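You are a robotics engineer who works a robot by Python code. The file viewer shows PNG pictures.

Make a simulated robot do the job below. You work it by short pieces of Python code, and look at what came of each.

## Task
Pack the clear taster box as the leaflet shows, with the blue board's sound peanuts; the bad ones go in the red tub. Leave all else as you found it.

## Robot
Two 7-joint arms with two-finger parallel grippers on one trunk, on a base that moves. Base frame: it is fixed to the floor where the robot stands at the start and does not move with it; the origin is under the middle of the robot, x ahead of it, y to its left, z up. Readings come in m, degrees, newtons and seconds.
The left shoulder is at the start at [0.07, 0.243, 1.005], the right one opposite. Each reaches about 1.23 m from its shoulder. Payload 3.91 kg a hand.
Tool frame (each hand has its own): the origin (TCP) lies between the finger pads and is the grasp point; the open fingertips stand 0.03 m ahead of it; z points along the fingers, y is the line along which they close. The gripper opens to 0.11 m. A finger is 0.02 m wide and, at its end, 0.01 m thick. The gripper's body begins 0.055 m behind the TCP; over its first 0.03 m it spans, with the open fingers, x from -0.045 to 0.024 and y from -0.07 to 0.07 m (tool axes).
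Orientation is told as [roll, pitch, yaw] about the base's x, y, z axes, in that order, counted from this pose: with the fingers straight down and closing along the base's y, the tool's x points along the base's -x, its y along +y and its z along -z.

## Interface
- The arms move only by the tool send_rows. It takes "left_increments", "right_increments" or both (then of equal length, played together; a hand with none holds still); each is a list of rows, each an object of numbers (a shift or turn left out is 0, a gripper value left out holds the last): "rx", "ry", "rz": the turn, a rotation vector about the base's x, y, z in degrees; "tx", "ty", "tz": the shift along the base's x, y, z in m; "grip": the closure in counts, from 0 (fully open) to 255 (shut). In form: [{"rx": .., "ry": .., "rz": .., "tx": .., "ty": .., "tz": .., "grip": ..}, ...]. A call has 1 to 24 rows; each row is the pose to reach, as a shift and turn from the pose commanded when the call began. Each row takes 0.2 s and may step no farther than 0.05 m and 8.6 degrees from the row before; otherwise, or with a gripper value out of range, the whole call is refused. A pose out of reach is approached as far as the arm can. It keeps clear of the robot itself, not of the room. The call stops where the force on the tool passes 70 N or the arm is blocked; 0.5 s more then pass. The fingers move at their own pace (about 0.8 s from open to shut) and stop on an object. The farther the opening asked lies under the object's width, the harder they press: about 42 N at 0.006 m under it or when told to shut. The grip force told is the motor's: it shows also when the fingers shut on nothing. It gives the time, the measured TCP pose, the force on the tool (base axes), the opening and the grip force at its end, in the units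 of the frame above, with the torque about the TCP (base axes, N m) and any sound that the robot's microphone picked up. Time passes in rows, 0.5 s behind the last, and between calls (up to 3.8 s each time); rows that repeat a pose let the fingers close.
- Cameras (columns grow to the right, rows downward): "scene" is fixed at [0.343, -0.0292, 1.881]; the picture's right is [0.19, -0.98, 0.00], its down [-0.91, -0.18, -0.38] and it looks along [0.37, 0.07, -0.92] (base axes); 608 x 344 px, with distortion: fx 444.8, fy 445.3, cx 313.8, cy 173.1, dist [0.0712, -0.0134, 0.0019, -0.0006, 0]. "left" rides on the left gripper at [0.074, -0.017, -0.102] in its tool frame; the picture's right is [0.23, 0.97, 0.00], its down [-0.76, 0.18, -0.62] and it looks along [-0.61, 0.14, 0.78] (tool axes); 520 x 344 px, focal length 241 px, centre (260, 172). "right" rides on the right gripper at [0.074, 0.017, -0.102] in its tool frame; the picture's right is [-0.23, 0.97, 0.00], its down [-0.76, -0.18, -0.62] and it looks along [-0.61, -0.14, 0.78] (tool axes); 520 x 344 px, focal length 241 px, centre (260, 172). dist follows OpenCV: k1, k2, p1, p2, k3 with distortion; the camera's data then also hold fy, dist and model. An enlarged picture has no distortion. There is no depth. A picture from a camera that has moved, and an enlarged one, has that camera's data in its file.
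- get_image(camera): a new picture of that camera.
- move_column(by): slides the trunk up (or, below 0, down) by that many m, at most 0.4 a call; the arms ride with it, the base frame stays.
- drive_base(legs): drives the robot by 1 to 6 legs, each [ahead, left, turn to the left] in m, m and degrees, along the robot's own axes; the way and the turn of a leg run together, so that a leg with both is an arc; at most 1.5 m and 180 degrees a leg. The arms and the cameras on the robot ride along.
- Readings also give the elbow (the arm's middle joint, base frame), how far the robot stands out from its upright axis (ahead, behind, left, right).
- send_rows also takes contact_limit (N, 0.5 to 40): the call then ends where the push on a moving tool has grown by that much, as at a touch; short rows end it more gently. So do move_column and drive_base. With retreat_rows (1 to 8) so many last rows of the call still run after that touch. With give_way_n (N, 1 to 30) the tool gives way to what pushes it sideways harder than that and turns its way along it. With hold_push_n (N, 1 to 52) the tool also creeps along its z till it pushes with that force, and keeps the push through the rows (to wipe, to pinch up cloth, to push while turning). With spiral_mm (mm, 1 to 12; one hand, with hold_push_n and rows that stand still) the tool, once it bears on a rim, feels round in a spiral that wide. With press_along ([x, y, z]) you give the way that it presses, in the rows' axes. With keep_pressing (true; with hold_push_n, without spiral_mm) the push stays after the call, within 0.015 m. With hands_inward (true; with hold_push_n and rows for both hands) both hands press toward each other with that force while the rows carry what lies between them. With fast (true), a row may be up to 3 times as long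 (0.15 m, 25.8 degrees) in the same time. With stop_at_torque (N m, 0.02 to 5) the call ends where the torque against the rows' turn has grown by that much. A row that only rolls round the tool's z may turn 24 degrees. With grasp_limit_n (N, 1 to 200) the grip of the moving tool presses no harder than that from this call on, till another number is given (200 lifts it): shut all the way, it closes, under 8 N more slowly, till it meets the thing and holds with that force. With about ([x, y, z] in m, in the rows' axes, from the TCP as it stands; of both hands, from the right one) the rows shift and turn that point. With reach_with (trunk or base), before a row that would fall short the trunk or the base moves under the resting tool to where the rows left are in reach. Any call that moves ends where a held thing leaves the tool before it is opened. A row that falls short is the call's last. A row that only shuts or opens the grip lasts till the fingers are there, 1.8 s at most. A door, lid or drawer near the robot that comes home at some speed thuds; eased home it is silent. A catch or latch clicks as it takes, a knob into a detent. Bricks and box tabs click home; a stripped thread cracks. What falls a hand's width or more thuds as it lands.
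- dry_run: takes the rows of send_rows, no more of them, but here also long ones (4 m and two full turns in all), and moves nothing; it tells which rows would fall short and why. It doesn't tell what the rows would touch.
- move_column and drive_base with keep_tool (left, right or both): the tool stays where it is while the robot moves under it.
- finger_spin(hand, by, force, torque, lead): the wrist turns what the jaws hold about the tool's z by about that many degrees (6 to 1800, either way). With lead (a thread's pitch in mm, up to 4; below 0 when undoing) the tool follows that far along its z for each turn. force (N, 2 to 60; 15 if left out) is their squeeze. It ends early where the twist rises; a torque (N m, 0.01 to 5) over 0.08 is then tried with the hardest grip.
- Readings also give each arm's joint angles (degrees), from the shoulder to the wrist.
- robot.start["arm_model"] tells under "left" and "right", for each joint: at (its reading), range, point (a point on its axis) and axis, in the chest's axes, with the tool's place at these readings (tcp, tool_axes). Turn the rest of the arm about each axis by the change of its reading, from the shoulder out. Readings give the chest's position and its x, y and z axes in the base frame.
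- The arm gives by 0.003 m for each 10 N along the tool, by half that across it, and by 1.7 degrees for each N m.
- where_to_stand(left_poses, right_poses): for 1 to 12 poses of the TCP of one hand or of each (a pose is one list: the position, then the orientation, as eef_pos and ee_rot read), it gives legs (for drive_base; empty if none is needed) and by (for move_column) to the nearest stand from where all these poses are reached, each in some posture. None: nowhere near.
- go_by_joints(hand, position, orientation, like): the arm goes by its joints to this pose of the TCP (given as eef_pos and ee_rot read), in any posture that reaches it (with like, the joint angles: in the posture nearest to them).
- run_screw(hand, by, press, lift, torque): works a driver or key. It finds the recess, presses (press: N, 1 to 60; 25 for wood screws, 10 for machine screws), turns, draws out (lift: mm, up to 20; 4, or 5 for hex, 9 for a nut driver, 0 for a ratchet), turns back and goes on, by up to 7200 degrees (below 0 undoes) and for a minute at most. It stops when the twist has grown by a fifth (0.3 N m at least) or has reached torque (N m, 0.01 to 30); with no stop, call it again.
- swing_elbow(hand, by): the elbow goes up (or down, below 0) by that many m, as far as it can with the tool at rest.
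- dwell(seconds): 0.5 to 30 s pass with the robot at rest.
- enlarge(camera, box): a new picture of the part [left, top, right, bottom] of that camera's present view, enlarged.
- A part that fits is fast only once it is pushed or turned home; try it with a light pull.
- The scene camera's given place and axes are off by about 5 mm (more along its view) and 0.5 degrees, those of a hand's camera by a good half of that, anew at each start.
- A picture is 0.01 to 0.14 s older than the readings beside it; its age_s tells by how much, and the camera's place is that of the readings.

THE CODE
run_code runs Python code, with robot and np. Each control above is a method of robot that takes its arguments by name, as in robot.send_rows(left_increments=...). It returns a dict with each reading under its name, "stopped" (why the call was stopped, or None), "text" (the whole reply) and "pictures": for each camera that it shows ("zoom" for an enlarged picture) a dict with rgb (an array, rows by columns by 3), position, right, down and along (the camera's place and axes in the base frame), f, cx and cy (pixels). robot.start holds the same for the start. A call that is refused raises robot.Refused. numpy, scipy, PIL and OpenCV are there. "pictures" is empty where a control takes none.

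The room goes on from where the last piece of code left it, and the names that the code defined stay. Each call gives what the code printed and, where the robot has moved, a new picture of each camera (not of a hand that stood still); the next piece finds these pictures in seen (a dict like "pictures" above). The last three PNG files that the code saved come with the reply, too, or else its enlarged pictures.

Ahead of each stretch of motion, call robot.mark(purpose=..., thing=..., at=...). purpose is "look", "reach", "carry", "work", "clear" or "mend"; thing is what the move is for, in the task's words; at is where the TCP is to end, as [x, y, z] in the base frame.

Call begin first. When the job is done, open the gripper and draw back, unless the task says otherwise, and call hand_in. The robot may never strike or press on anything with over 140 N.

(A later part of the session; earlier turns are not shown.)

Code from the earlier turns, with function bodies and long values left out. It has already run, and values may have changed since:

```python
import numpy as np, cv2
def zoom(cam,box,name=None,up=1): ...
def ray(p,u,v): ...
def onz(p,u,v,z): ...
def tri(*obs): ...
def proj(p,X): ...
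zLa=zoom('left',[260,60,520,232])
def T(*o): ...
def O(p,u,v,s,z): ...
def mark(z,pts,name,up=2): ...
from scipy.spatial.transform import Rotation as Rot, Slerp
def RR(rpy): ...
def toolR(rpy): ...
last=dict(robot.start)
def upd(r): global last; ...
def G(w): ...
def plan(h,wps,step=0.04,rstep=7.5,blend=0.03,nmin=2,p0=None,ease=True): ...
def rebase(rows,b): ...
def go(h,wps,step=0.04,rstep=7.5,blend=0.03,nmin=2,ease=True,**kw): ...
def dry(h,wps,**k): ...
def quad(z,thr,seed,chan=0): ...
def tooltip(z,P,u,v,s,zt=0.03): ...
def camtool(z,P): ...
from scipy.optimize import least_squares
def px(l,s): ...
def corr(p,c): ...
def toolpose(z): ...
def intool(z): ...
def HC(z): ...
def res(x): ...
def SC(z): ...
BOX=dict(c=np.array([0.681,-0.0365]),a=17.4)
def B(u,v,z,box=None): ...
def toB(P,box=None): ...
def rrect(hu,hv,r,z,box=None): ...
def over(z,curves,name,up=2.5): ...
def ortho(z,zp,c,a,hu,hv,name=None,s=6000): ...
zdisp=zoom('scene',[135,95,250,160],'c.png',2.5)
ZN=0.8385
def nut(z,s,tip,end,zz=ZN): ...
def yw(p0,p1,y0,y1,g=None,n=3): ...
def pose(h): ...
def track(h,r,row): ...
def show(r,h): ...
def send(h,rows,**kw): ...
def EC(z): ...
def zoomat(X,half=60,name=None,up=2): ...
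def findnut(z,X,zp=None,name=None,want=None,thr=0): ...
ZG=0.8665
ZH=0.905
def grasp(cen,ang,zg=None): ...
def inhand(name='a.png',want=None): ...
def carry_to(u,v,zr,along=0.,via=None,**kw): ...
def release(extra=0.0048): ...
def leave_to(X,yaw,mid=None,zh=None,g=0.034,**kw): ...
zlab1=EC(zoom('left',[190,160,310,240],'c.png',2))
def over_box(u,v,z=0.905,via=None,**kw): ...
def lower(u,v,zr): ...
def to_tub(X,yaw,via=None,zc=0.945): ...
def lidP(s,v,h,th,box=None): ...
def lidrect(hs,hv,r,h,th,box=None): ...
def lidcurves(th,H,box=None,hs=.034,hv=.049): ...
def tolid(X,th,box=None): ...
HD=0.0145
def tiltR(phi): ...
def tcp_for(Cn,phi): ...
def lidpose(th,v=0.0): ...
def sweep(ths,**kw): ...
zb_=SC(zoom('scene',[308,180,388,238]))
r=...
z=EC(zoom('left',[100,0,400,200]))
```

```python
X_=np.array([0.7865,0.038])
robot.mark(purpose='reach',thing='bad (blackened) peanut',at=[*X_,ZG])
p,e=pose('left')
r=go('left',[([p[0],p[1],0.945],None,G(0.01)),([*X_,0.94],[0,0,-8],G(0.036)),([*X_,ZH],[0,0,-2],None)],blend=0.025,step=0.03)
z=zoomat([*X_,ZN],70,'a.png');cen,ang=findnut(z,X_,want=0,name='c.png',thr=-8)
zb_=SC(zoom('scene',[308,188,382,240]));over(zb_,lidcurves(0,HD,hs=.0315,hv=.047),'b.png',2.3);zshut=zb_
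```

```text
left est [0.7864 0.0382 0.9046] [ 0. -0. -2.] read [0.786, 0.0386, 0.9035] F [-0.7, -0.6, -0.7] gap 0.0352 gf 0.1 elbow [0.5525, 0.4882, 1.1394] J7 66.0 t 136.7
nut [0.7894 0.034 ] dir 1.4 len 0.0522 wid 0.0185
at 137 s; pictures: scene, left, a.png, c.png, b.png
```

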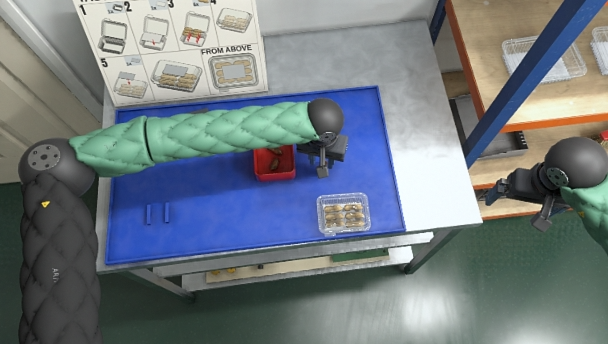

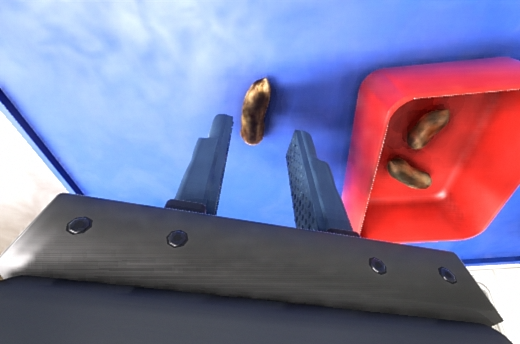

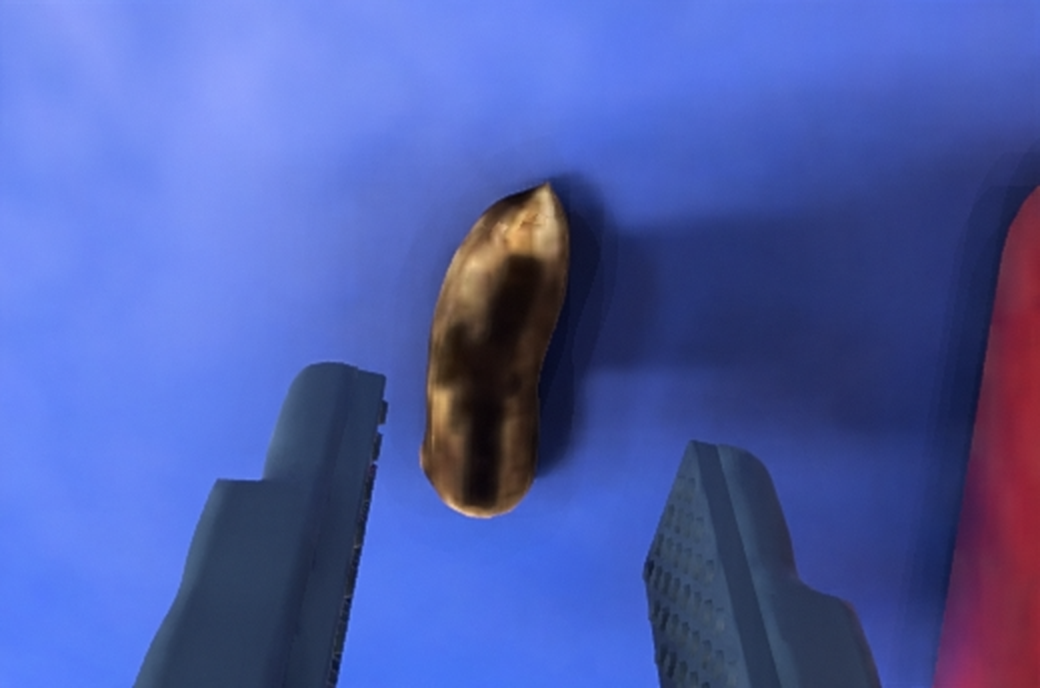

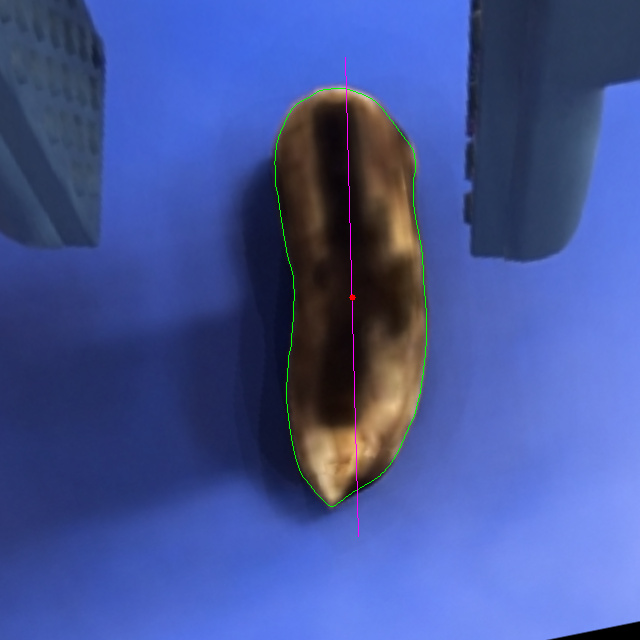

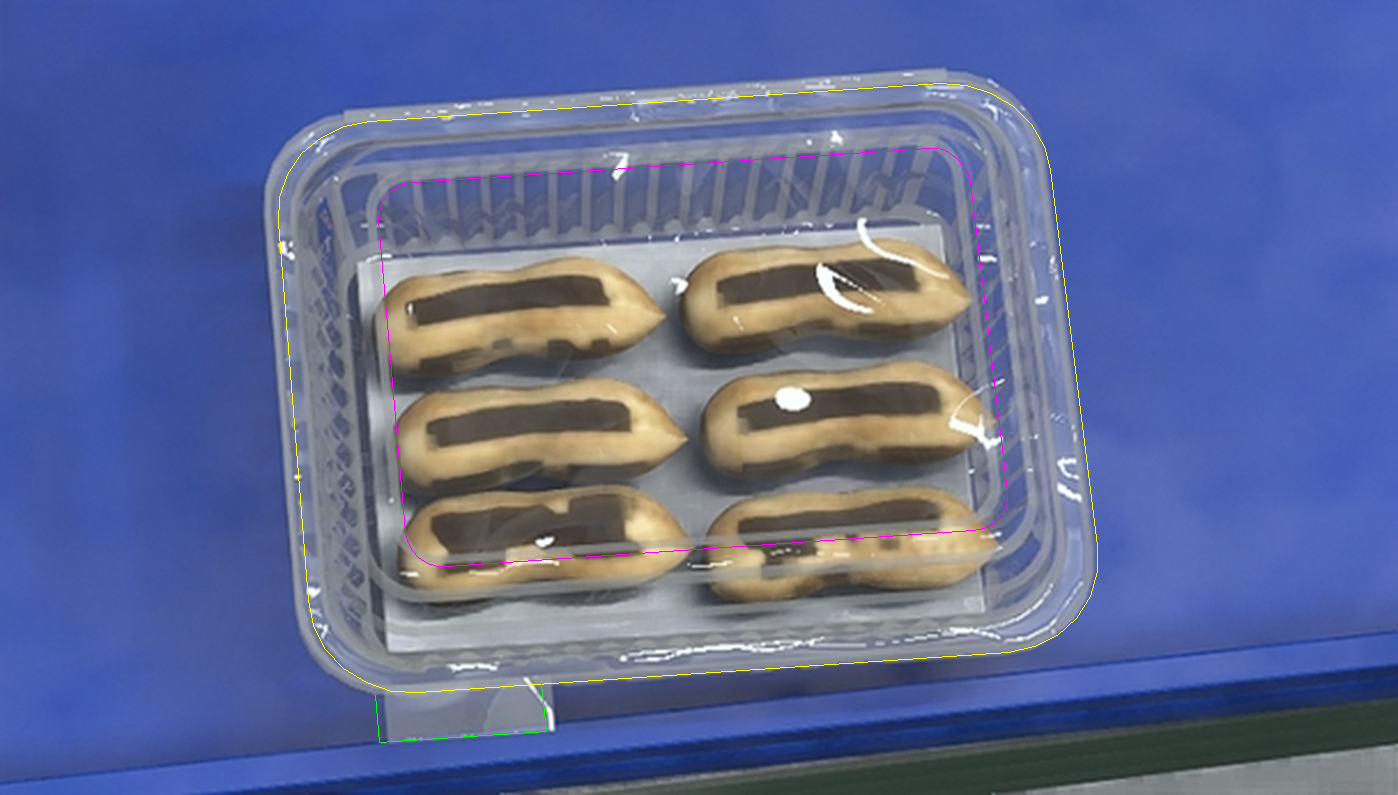

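```python
zt=EC(zoom('left',[330,50,520,250]));ortho(zt,0.842,[0.797,0.165],16.5,0.08,0.07,'a.png',5000)
Sd=SC(zdisp)
qd=quad(zdisp,170,(250,170));print(qd)
Xa=T((Sd,460,376,2.5),(zlab1,678,417,2));Xb=T((Sd,460,376,2.5),(HC(zLa),886,611,2.4)) ;Xc=T((Sd,498,553,2.5),(HC(zLa),886,611,2.4));Xd=T((Sd,460,376,2.5),(HC(zLa),855,735,2.4))
Xe=T((zlab1,678,417,2),(HC(zLa),855,735,2.4))
for zz in (0.885,0.89):
    c=np.array([onz(Sd,u,v,zz) for u,v in qd]);print(c,[round(float(np.linalg.norm(c[i]-c[(i+1)%4])),4) for i in range(4)],c.mean(0),[round(float(np.degrees(np.arctan2(*(c[(i+1)%4]-c[i])[1::-1]))),1) for i in range(4)])
for u,v in [(574,274),(605,269),(645,588),(673,582),(612,258),(950,168),(1030,500),(695,595)]: print(O(Sd,u,v,2.5,0.888))
```

```text
[array([305.4828, 117.3745], dtype=float32), array([183.8137, 149.9911], dtype=float32), array([198.7543, 220.4457], dtype=float32), array([322.257 , 186.8547], dtype=float32)]
[0.8158 0.4415 0.879 ] [0.0003, 0.0003]
[0.8111 0.4537 0.8534] [0.0152, 0.0152]
[0.7805 0.4233 0.8764] [0.0008, 0.0008]
[0.816  0.4426 0.8766] [0.0006, 0.0006]
[0.8154 0.4414 0.8782] [0.0011, 0.0011]
[[0.8418 0.3867 0.885 ]
 [0.8127 0.4386 0.885 ]
 [0.7778 0.4195 0.885 ]
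 [0.8069 0.3674 0.885 ]] [0.0595, 0.0398, 0.0597, 0.0398] [0.8098 0.403  0.885 ] [119.2, -151.3, -60.8, 28.9]
[[0.8393 0.3846 0.89  ]
 [0.8104 0.4363 0.89  ]
 [0.7756 0.4173 0.89  ]
 [0.8046 0.3655 0.89  ]] [0.0592, 0.0396, 0.0594, 0.0396] [0.8075 0.4009 0.89  ] [119.2, -151.3, -60.8, 28.9]
[0.8371 0.4228 0.888 ]
[0.8394 0.4173 0.888 ]
[0.7748 0.3885 0.888 ]
[0.777  0.3837 0.888 ]
[0.842  0.4167 0.888 ]
[0.8746 0.3584 0.888 ]
[0.8075 0.3225 0.888 ]
[0.7752 0.3788 0.888 ]
at 137 s; pictures: a.png
```

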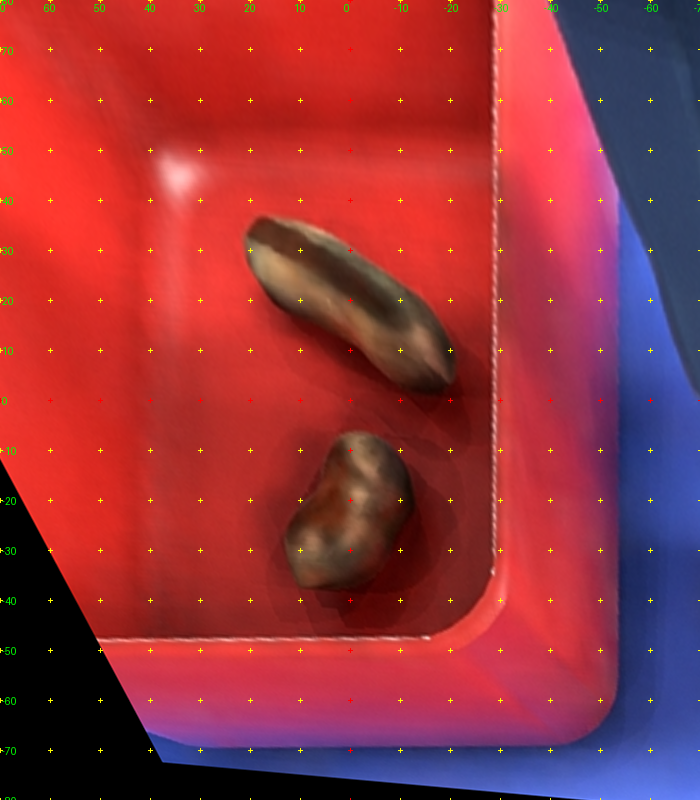

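```python
robot.mark(purpose='reach',thing='bad (blackened) peanut',at=[*cen,0.866])
r=grasp([0.7885,0.0343],0.5,0.866)
assert 0.008<r['left_finger_gap']<0.024
TUB=dict(c=np.array([0.797,0.165]),a=16.5)
X=B(-0.004,0.018,0.8865,TUB);p,e=pose('left')
robot.mark(purpose='carry',thing='bad peanut into the red tub',at=list(X))
r=go('left',[([p[0],p[1],0.94],None,None),([X[0],X[1],0.94],[0,0,-5],None),(X,None,None)],blend=0.03,step=0.028)
robot.mark(purpose='clear',thing='bad peanut in the red tub',at=list(X))
r=release(0.008)
```

```text
left est [0.7883 0.0347 0.8657] [0.  0.  0.6] read [0.7875, 0.0361, 0.8646] F [0.8, 0.5, -0.2] gap 0.0156 gf 7.4 elbow [0.5558, 0.4803, 1.1223] J7 68.6 t 139.6
left est [0.7882 0.1813 0.8865] [ 0.  0. -5.] read [0.7886, 0.1818, 0.8864] F [-0.3, 0.2, -0.6] gap 0.0155 gf 7.6 elbow [0.4877, 0.59, 1.1341] J7 53.9 t 142.2
left est [0.7882 0.1813 0.8866] [ 0.1  0.  -5. ] read [0.7884, 0.1815, 0.8869] F [-1.0, 0.4, -0.2] gap 0.0234 gf 0.0 elbow [0.4865, 0.5886, 1.1334] J7 53.9 t 142.9
at 143 s; pictures: scene, left
```

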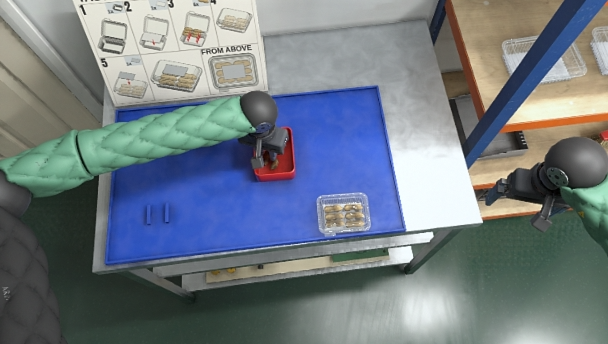

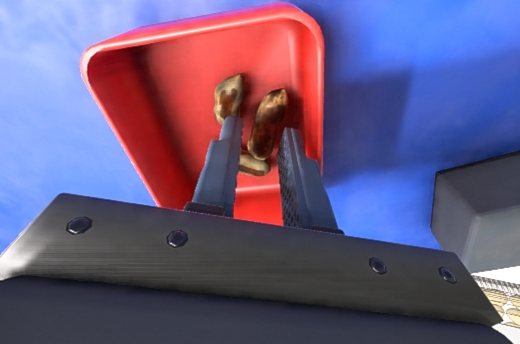

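```python
Lg=np.array([0.803,0.423]);p,e=pose('left')
robot.mark(purpose='reach',thing='label on its dispenser',at=[*Lg,0.908])
r=go('left',[([p[0],p[1],0.96],None,None),([*Lg,0.96],[0,0,-61],G(0.054)),([*Lg,0.932],None,None)],blend=0.028,step=0.035)
zl1=EC(zoom('left',[170,50,370,200],'a.png',2.5))
zls=SC(zoom('scene',[150,95,240,160],'b.png',2))
```

```text
left est [0.8029 0.4227 0.9317] [ -0.    0.1 -61. ] read [0.8025, 0.4218, 0.9309] F [-0.1, 0.0, -0.4] gap 0.0541 gf 0.0 elbow [0.371, 0.6908, 1.1475] J7 -24.1 t 146.5
at 147 s; pictures: scene, left, a.png, b.png
```

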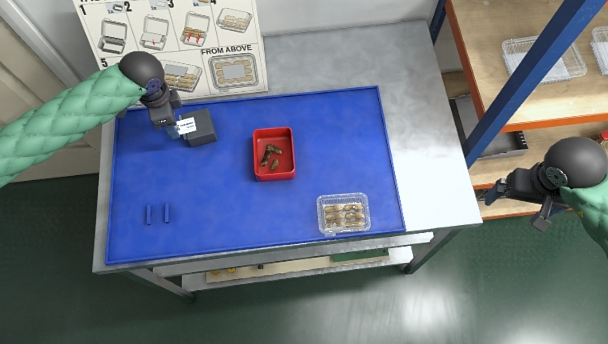

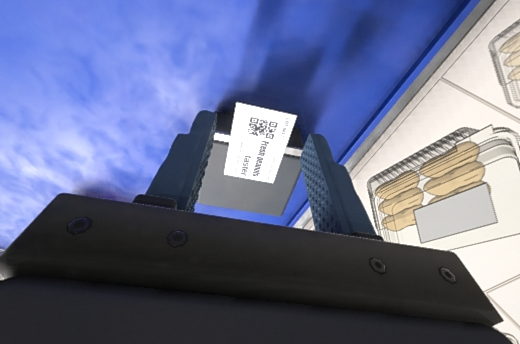

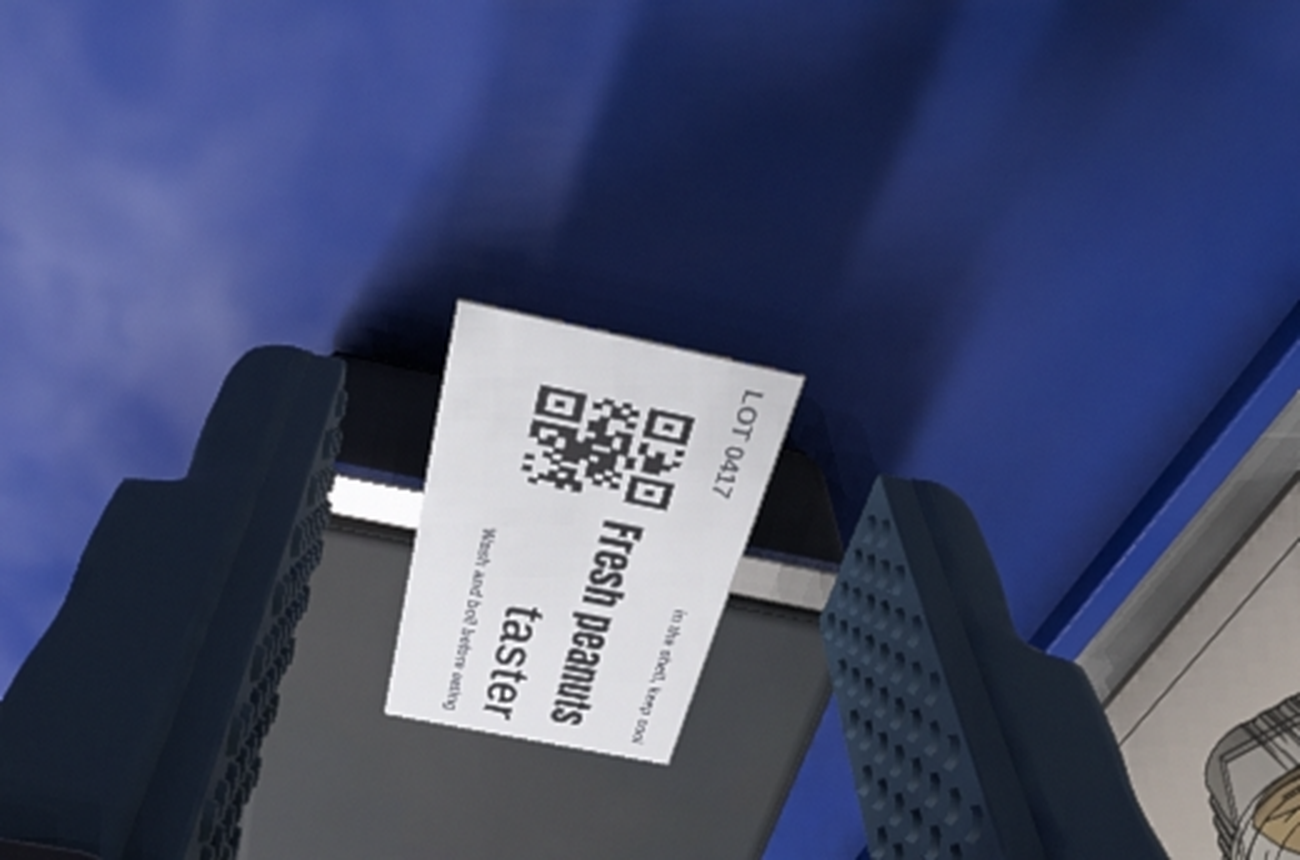

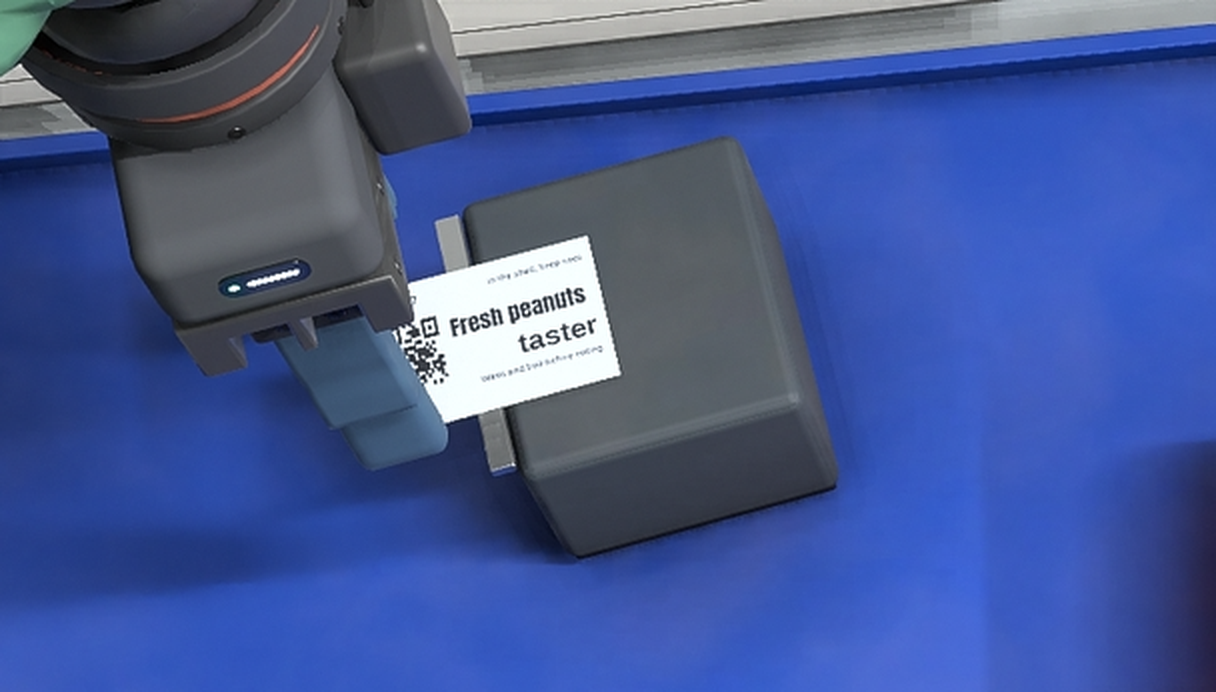

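```python
def fitlabel(z,qq,x0,free_tilt=True):
    def corners(x):
        R=Rot.from_euler('xyz',[x[4],x[5],x[3]],degrees=True)
        return x[:3]+R.apply([[-.03,-.02,0],[.03,-.02,0],[.03,.02,0],[-.03,.02,0]])
    def res(x):
        return np.r_[np.concatenate([(proj(z,X)-uv) for X,uv in zip(corners(x),qq)]),x[4:]*(0.05 if free_tilt else 50)]
    s=least_squares(res,x0);print(s.x,np.round(s.fun,1));return s.x,corners(s.x)
ql=px([(457,299),(385,713),(669,765),(805,375)],2.5)
x,c=fitlabel(zl1,ql,np.array([.813,.406,.878,-61,0,0]));x,c=fitlabel(zl1,ql,np.array([.813,.406,.878,-61,0,0]),False)
LAB=dict(c=x[:2].copy(),a=x[3]);zlab=x[2]
print('lip');
for u,v in [(332,476),(423,492),(738,558),(835,575),(328,514),(730,595)]: print(toB(O(zl1,u,v,2.5,zlab-0.001),LAB))
print('hand',toB(pose('left')[0],LAB))
for (u,v),uv in zip(qd,[ql[2],ql[3],ql[0],ql[1]]): print(tri((Sd,u,v),(zl1,*uv)))
```

```text
[  0.815    0.405    0.8801 -60.5928   0.0607   0.5173] [ 0.  -0.2 -0.1  0.1  0.1 -0.2 -0.1  0.2  0.   0. ]
[  0.8152   0.4048   0.8797 -60.6357   0.       0.0003] [ 0.4 -0.3  0.   0.4  0.   0.  -0.4 -0.   0.   0. ]
lip
[-0.0042 -0.0312  0.8787]
[-0.0045 -0.0201  0.8787]
[-0.0042  0.0199  0.8787]
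[-0.0046  0.0326  0.8787]
[ 0.0012 -0.0311  0.8787]
[0.0014 0.0205 0.8787]
hand [-0.0216 -0.002   0.9317]
(array([0.8455, 0.389 , 0.8802]), [0.0012, 0.0012])
(array([0.8165, 0.4411, 0.8799]), [0.0013, 0.0013])
(array([0.7816, 0.4216, 0.8797]), [0.0015, 0.0015])
(array([0.8109, 0.3696, 0.8798]), [0.0014, 0.0014])
at 147 s; pictures: none, as the robot has not moved
```

```python
Lp=B(-0.017,0,0.910,LAB)
robot.mark(purpose='reach',thing='label on its dispenser',at=list(Lp))
r=go('left',[([Lp[0],Lp[1],0.921],[0,0,LAB['a']],G(0.049)),(Lp,None,None)],step=0.008,blend=0.005)
zl2=EC(zoom('left',[170,70,370,220],'a.png',2.5))
```

```text
left est [0.8067 0.4197 0.9104] [ -0.1  -0.  -60.6] read [0.8064, 0.4199, 0.9116] F [-0.4, -1.6, 4.9] gap 0.0483 gf 0.9 elbow [0.3796, 0.6907, 1.1364] J7 -23.8 t 147.5
at 148 s; pictures: scene, left, a.png
```

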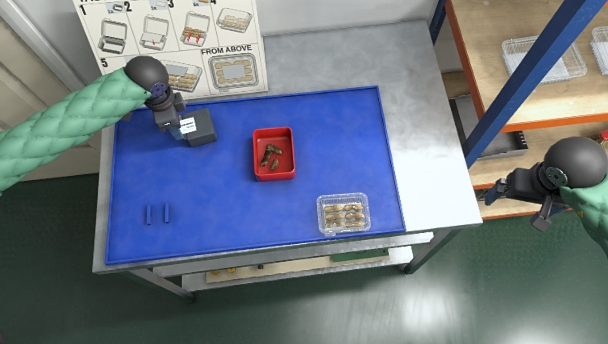

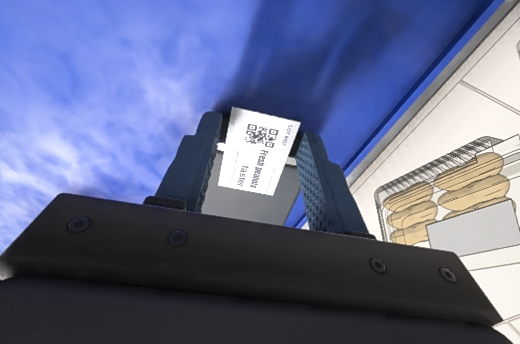

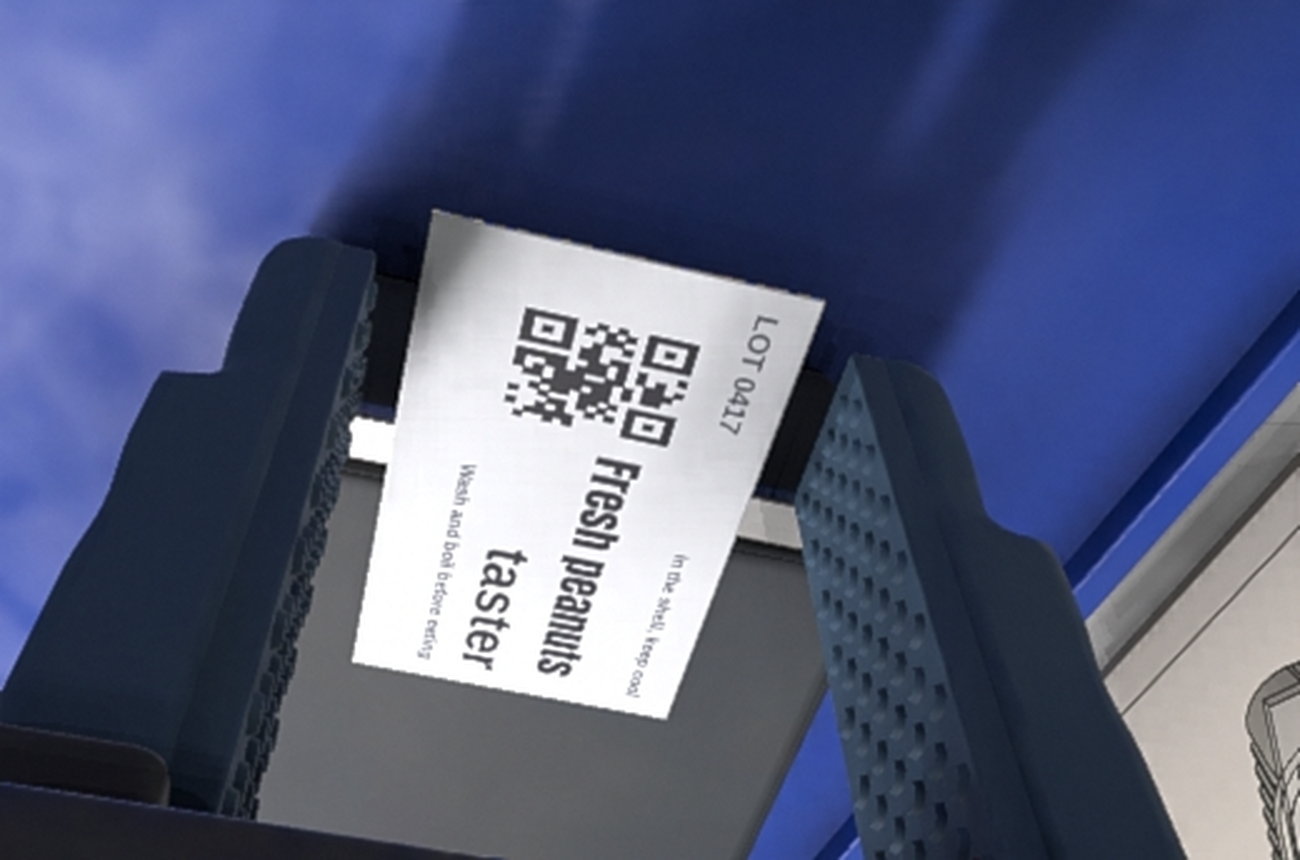

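```python
print(last['left_moment'],last['left_ft_force'])
ql2=px([(432,209),(352,661),(667,719),(827,299)],2.5)
x,c=fitlabel(zl2,ql2,np.array([.813,.406,.878,-61,0,0]))
p,e=pose('left');Rt=toolR(e);print([Rt.T@(X-p) for X in c])
for u,v in [(353,417),(392,423),(752,497),(795,505)]: print(Rt.T@(O(zl2,u,v,2.5,x[2]-0.001)-p))
zz=zoom('left',[215,120,310,175],'a.png',2.4)
zls=SC(zoom('scene',[165,108,215,145],'b.png',2))
```

```text
[-0.12, 0.13, 0.01] [-0.4, -1.6, 4.9]
[  0.8148   0.4053   0.8784 -60.8195  -0.0542   0.8411] [-0.  -0.1  0.   0.1  0.  -0.1 -0.   0.1 -0.   0. ]
[array([ 0.0136, -0.0198,  0.0315]), array([-0.0464, -0.02  ,  0.0324]), array([-0.0466,  0.02  ,  0.0324]), array([0.0134, 0.0202, 0.0315])]
[-0.0122 -0.0244  0.033 ]
[-0.012  -0.0202  0.033 ]
[-0.0121  0.0204  0.0329]
[-0.0119  0.0255  0.0329]
at 148 s; pictures: a.png, b.png
```

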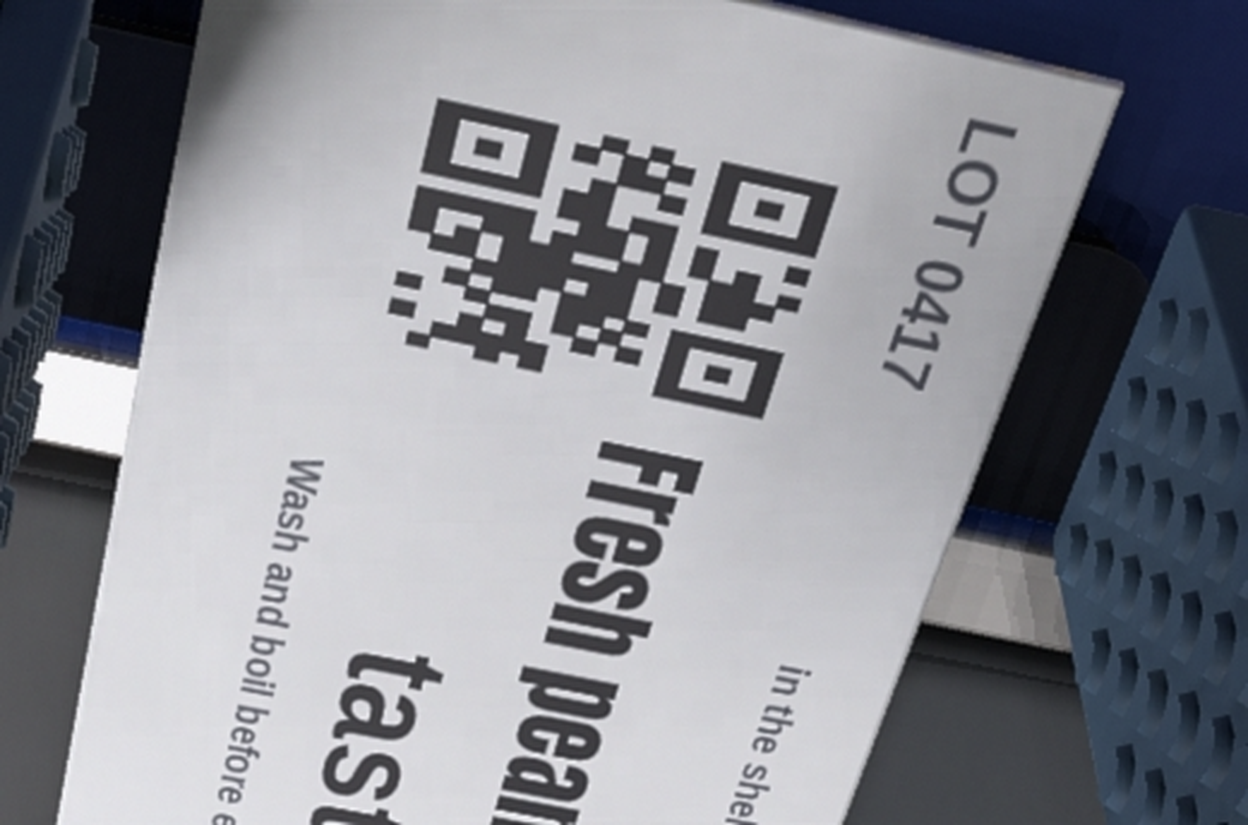

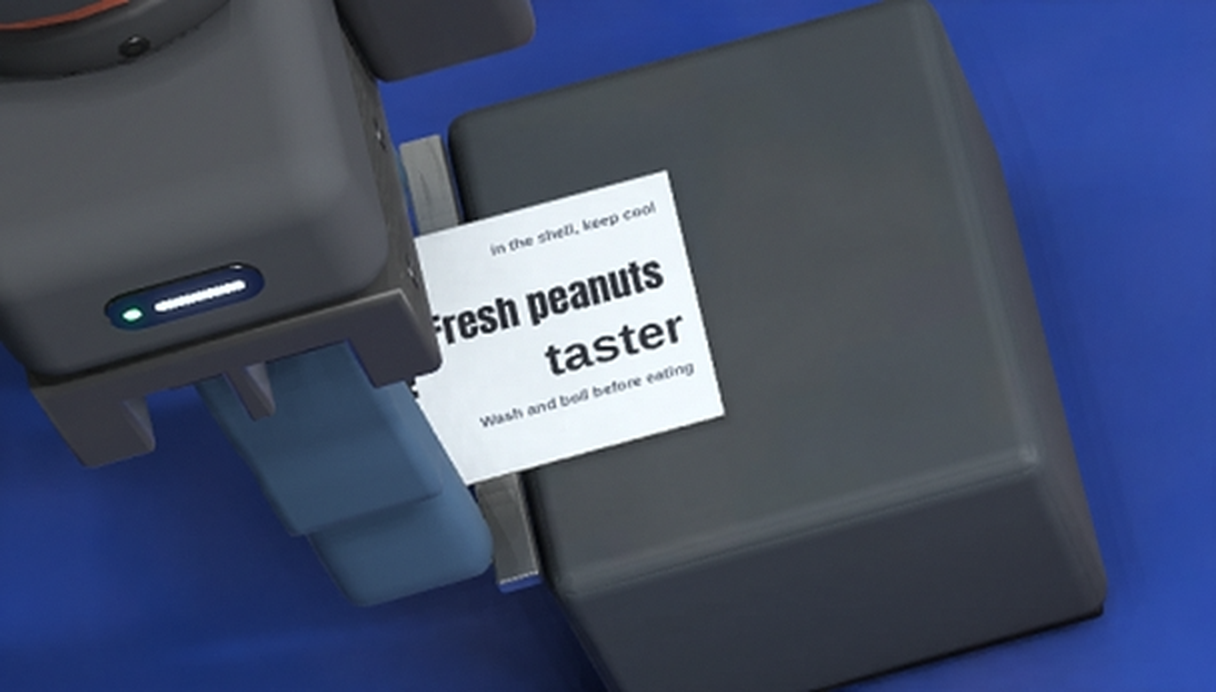

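```python
d=B(1,0,0,LAB)-B(0,0,0,LAB)
robot.mark(purpose='reach',thing='label on its dispenser',at=list(pose('left')[0]-0.003*d))
rows=[dict(tz=0.002),dict(tx=-0.003*d[0],ty=-0.003*d[1],tz=0.002),dict(tx=-0.003*d[0],ty=-0.003*d[1],tz=-0.0003)]
r=send('left',[{k:float(v) for k,v in x.items()} for x in rows])
zl3=EC(zoom('left',[170,70,370,220],'a.png',2.5))
```

```text
left est [0.8051 0.4224 0.9097] [ -0.2  -0.  -60.6] read [0.8048, 0.4227, 0.9085] F [0.3, -0.5, 1.3] gap 0.0483 gf 0.0 elbow [0.3714, 0.6911, 1.1372] J7 -23.8 t 148.6
at 149 s; pictures: scene, left, a.png
```

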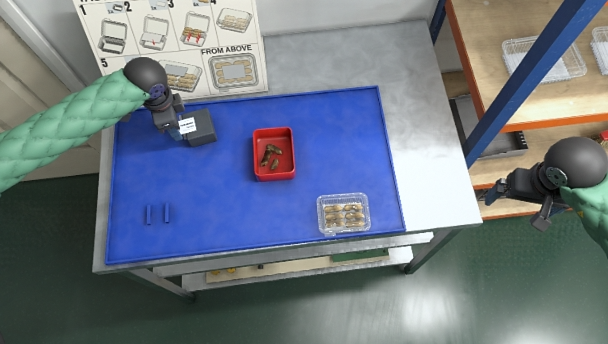

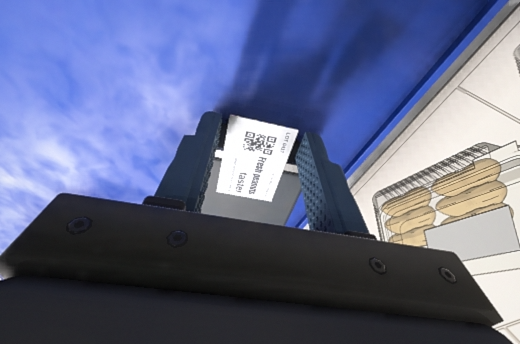

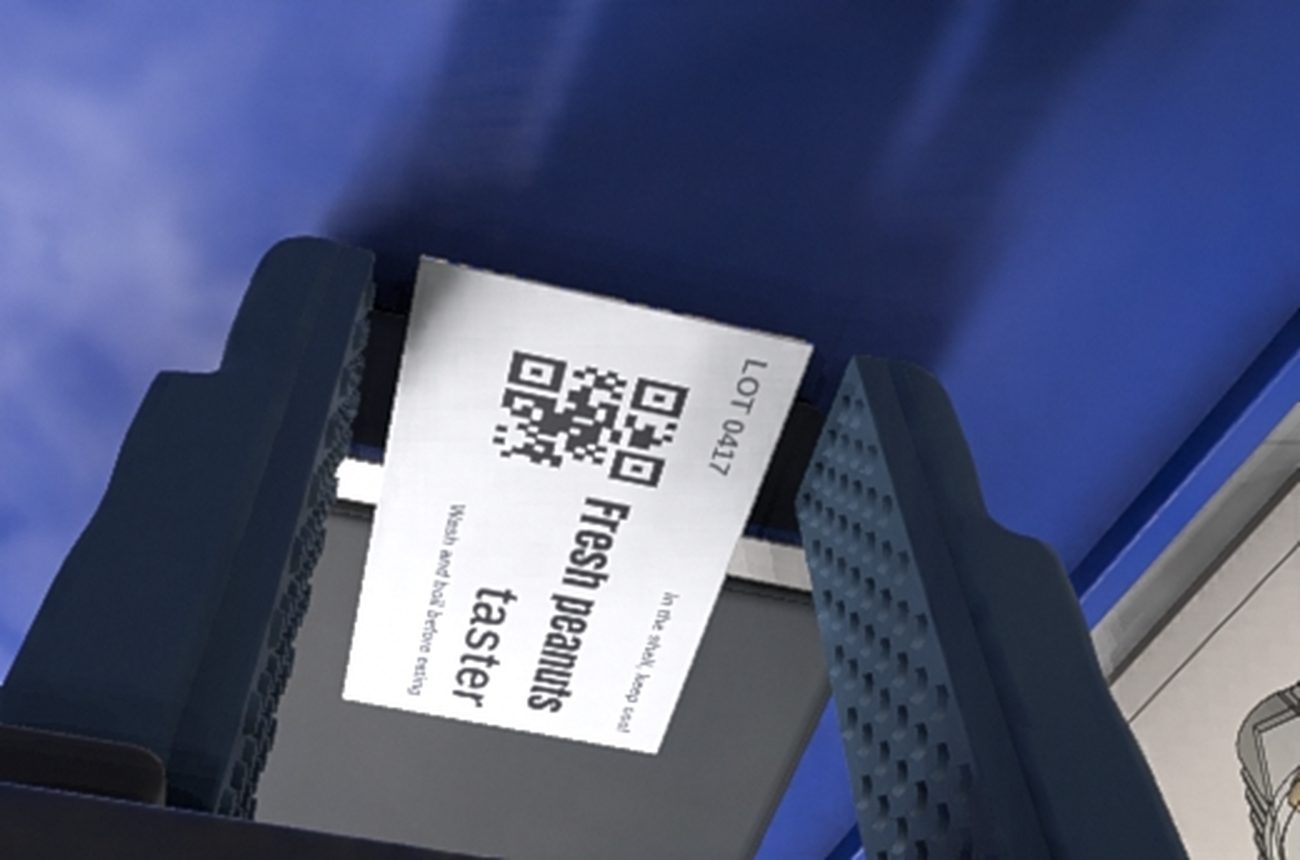

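```python
ql3=px([(421,256),(342,698),(657,753),(814,343)],2.5)
x,c=fitlabel(zl3,ql3,np.array([.813,.406,.878,-61,0,0]))
p,e=pose('left');Rt=toolR(e);print([Rt.T@(X-p) for X in c]);print(last['left_moment'])
```

```text
[  0.815    0.4044   0.88   -60.9366  -0.5826   0.5793] [-0.  -0.1  0.1  0.1 -0.1 -0.1  0.   0.1 -0.   0. ]
[array([ 0.0096, -0.02  ,  0.0293]), array([-0.0504, -0.0204,  0.0299]), array([-0.0506,  0.0196,  0.0302]), array([0.0094, 0.02  , 0.0296])]
[0.03, -0.01, 0.0]
at 149 s; pictures: none, as the robot has not moved
```

```python
r=send('left',[dict(grip=G(0.035))],grasp_limit_n=5)
zl4=EC(zoom('left',[170,70,370,220],'a.png',2.5))
```

```text
left est [0.8049 0.4225 0.9088] [ -0.2  -0.2 -60.7] read [0.8049, 0.4225, 0.9088] F [0.3, -0.8, 0.1] gap 0.0358 gf 0.4 elbow [0.3743, 0.6899, 1.139] J7 -23.9 t 151.0
   | stopped in row 1 (left hand): the held thing left the tool; the commanded pose is now the measured one
at 151 s; pictures: scene, left, a.png
```

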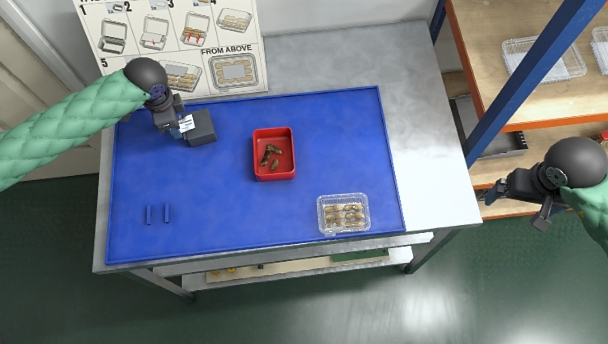

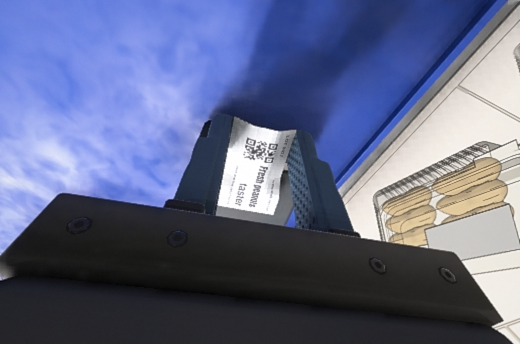

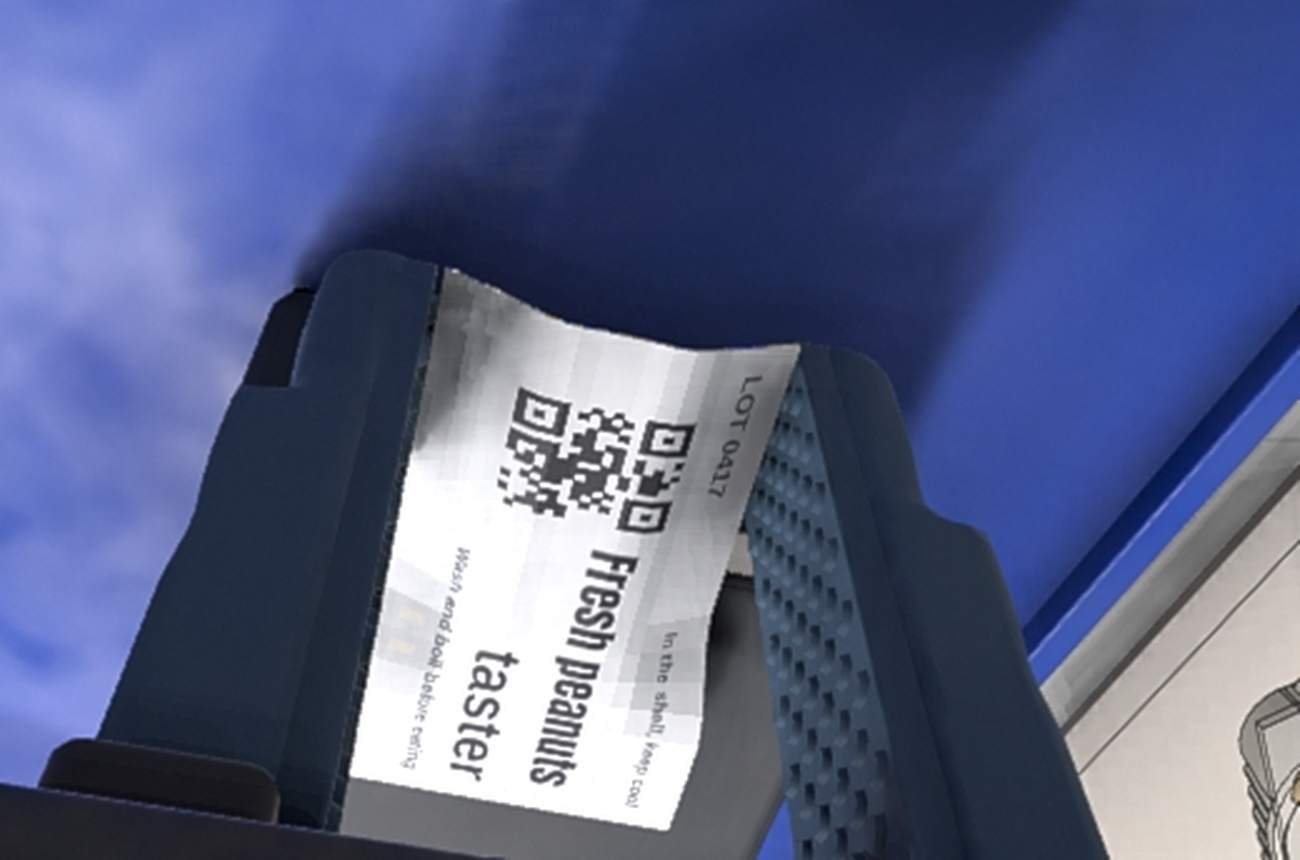

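```python
zls=SC(zoom('scene',[165,108,215,145],'b.png',2))
zl5=EC(zoom('left',[190,100,340,230],'a.png',2.5))
print(robot.get_image(camera='left')['text'])
```

```text
taken
at 151 s; pictures: b.png, a.png
```

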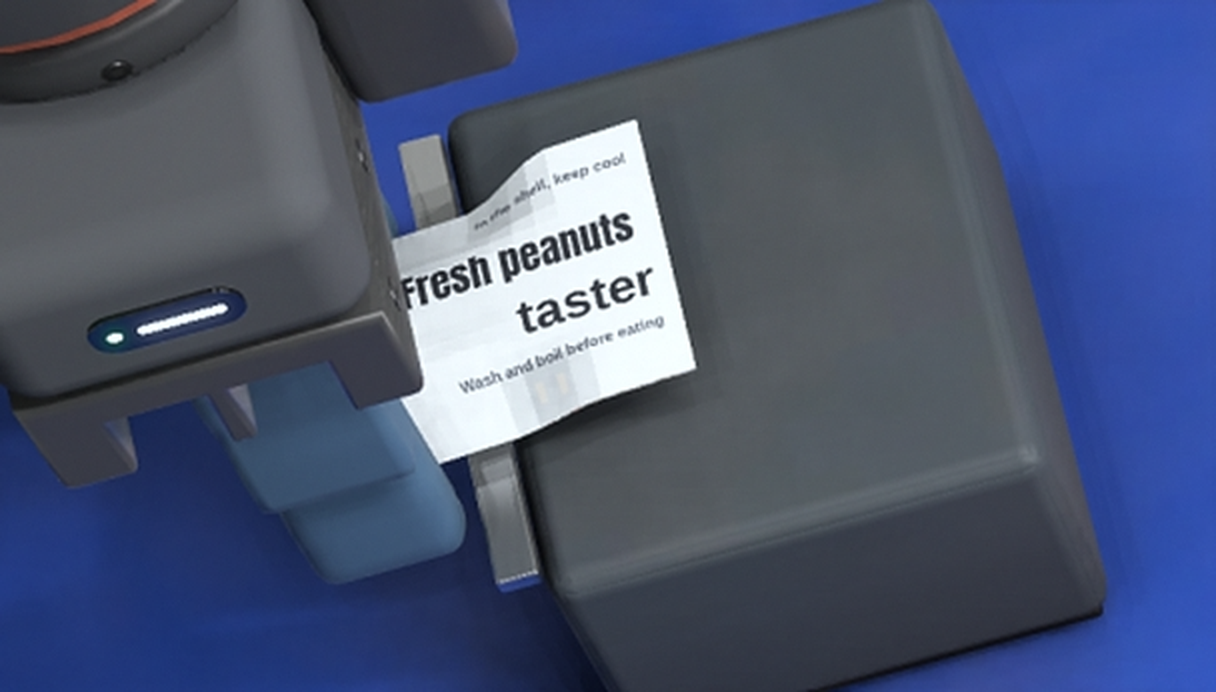

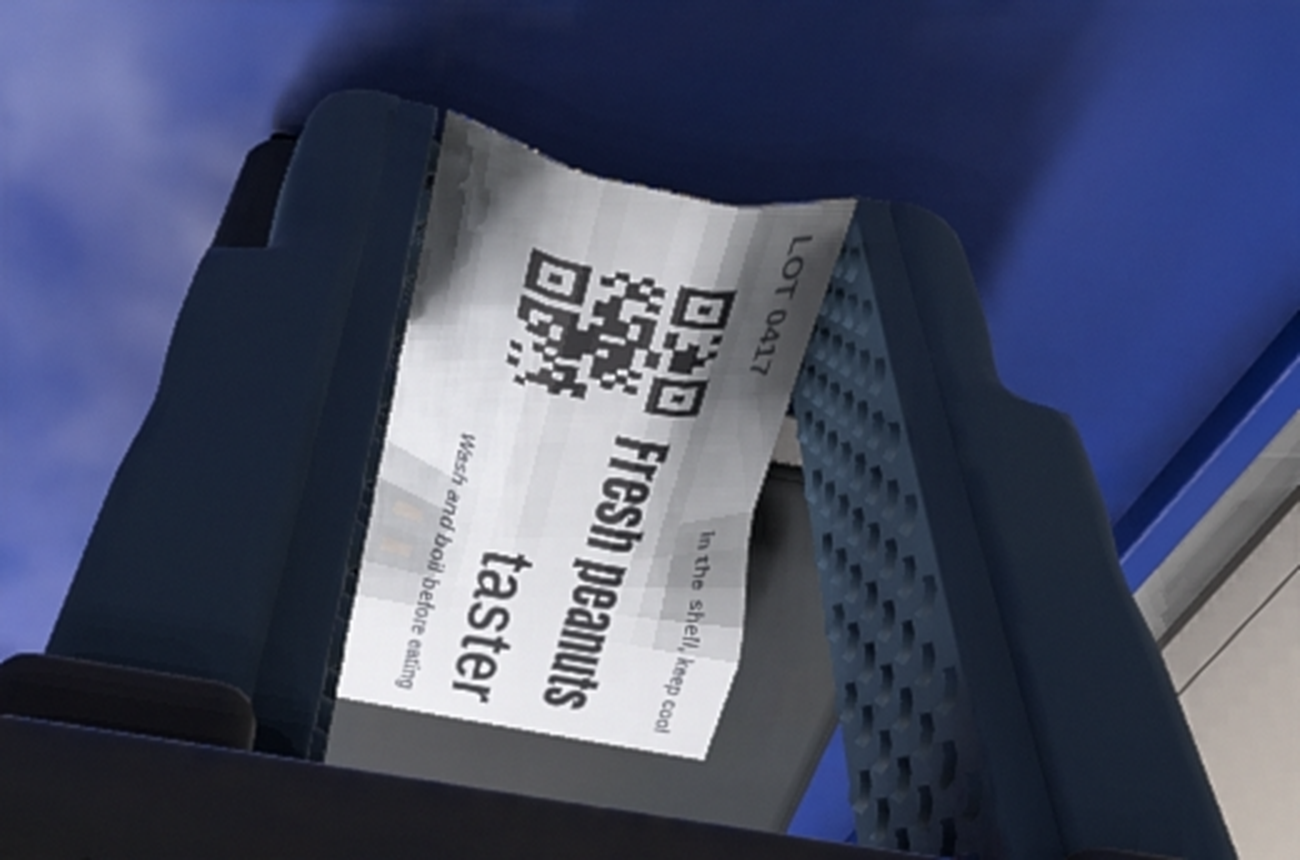

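```python
def nogrip(rows): return [{k:v for k,v in r.items() if k!='grip'} for r in rows]
def rebase(rows,b):
    Rb=Rot.from_rotvec([b['rx'],b['ry'],b['rz']],degrees=True);out=[]
    for r in rows:
        rv=(Rot.from_rotvec([r['rx'],r['ry'],r['rz']],degrees=True)*Rb.inv()).as_rotvec(degrees=True)
        o=dict(r,tx=r['tx']-b['tx'],ty=r['ty']-b['ty'],tz=r['tz']-b['tz'],rx=float(rv[0]),ry=float(rv[1]),rz=float(rv[2]));out.append(o)
    return out
robot.mark(purpose='carry',thing='label onto the lid of the taster box',at=list(B(0,0.02,0.912)))
r=send('left',[dict(tz=t) for t in (0.001,0.003,0.005,0.008,0.012)])
zl6=EC(zoom('left',[190,100,340,230],'a.png',2.5))
zls=SC(zoom('scene',[165,105,215,142],'b.png',2))
```

```text
left est [0.8047 0.4227 0.921 ] [ -0.2  -0.2 -60.7] read [0.8042, 0.4234, 0.9214] F [0.5, -0.5, 0.9] gap 0.0351 gf 0.2 elbow [0.3731, 0.6925, 1.1456] J7 -23.9 t 152.3
at 152 s; pictures: scene, left, a.png, b.png
```

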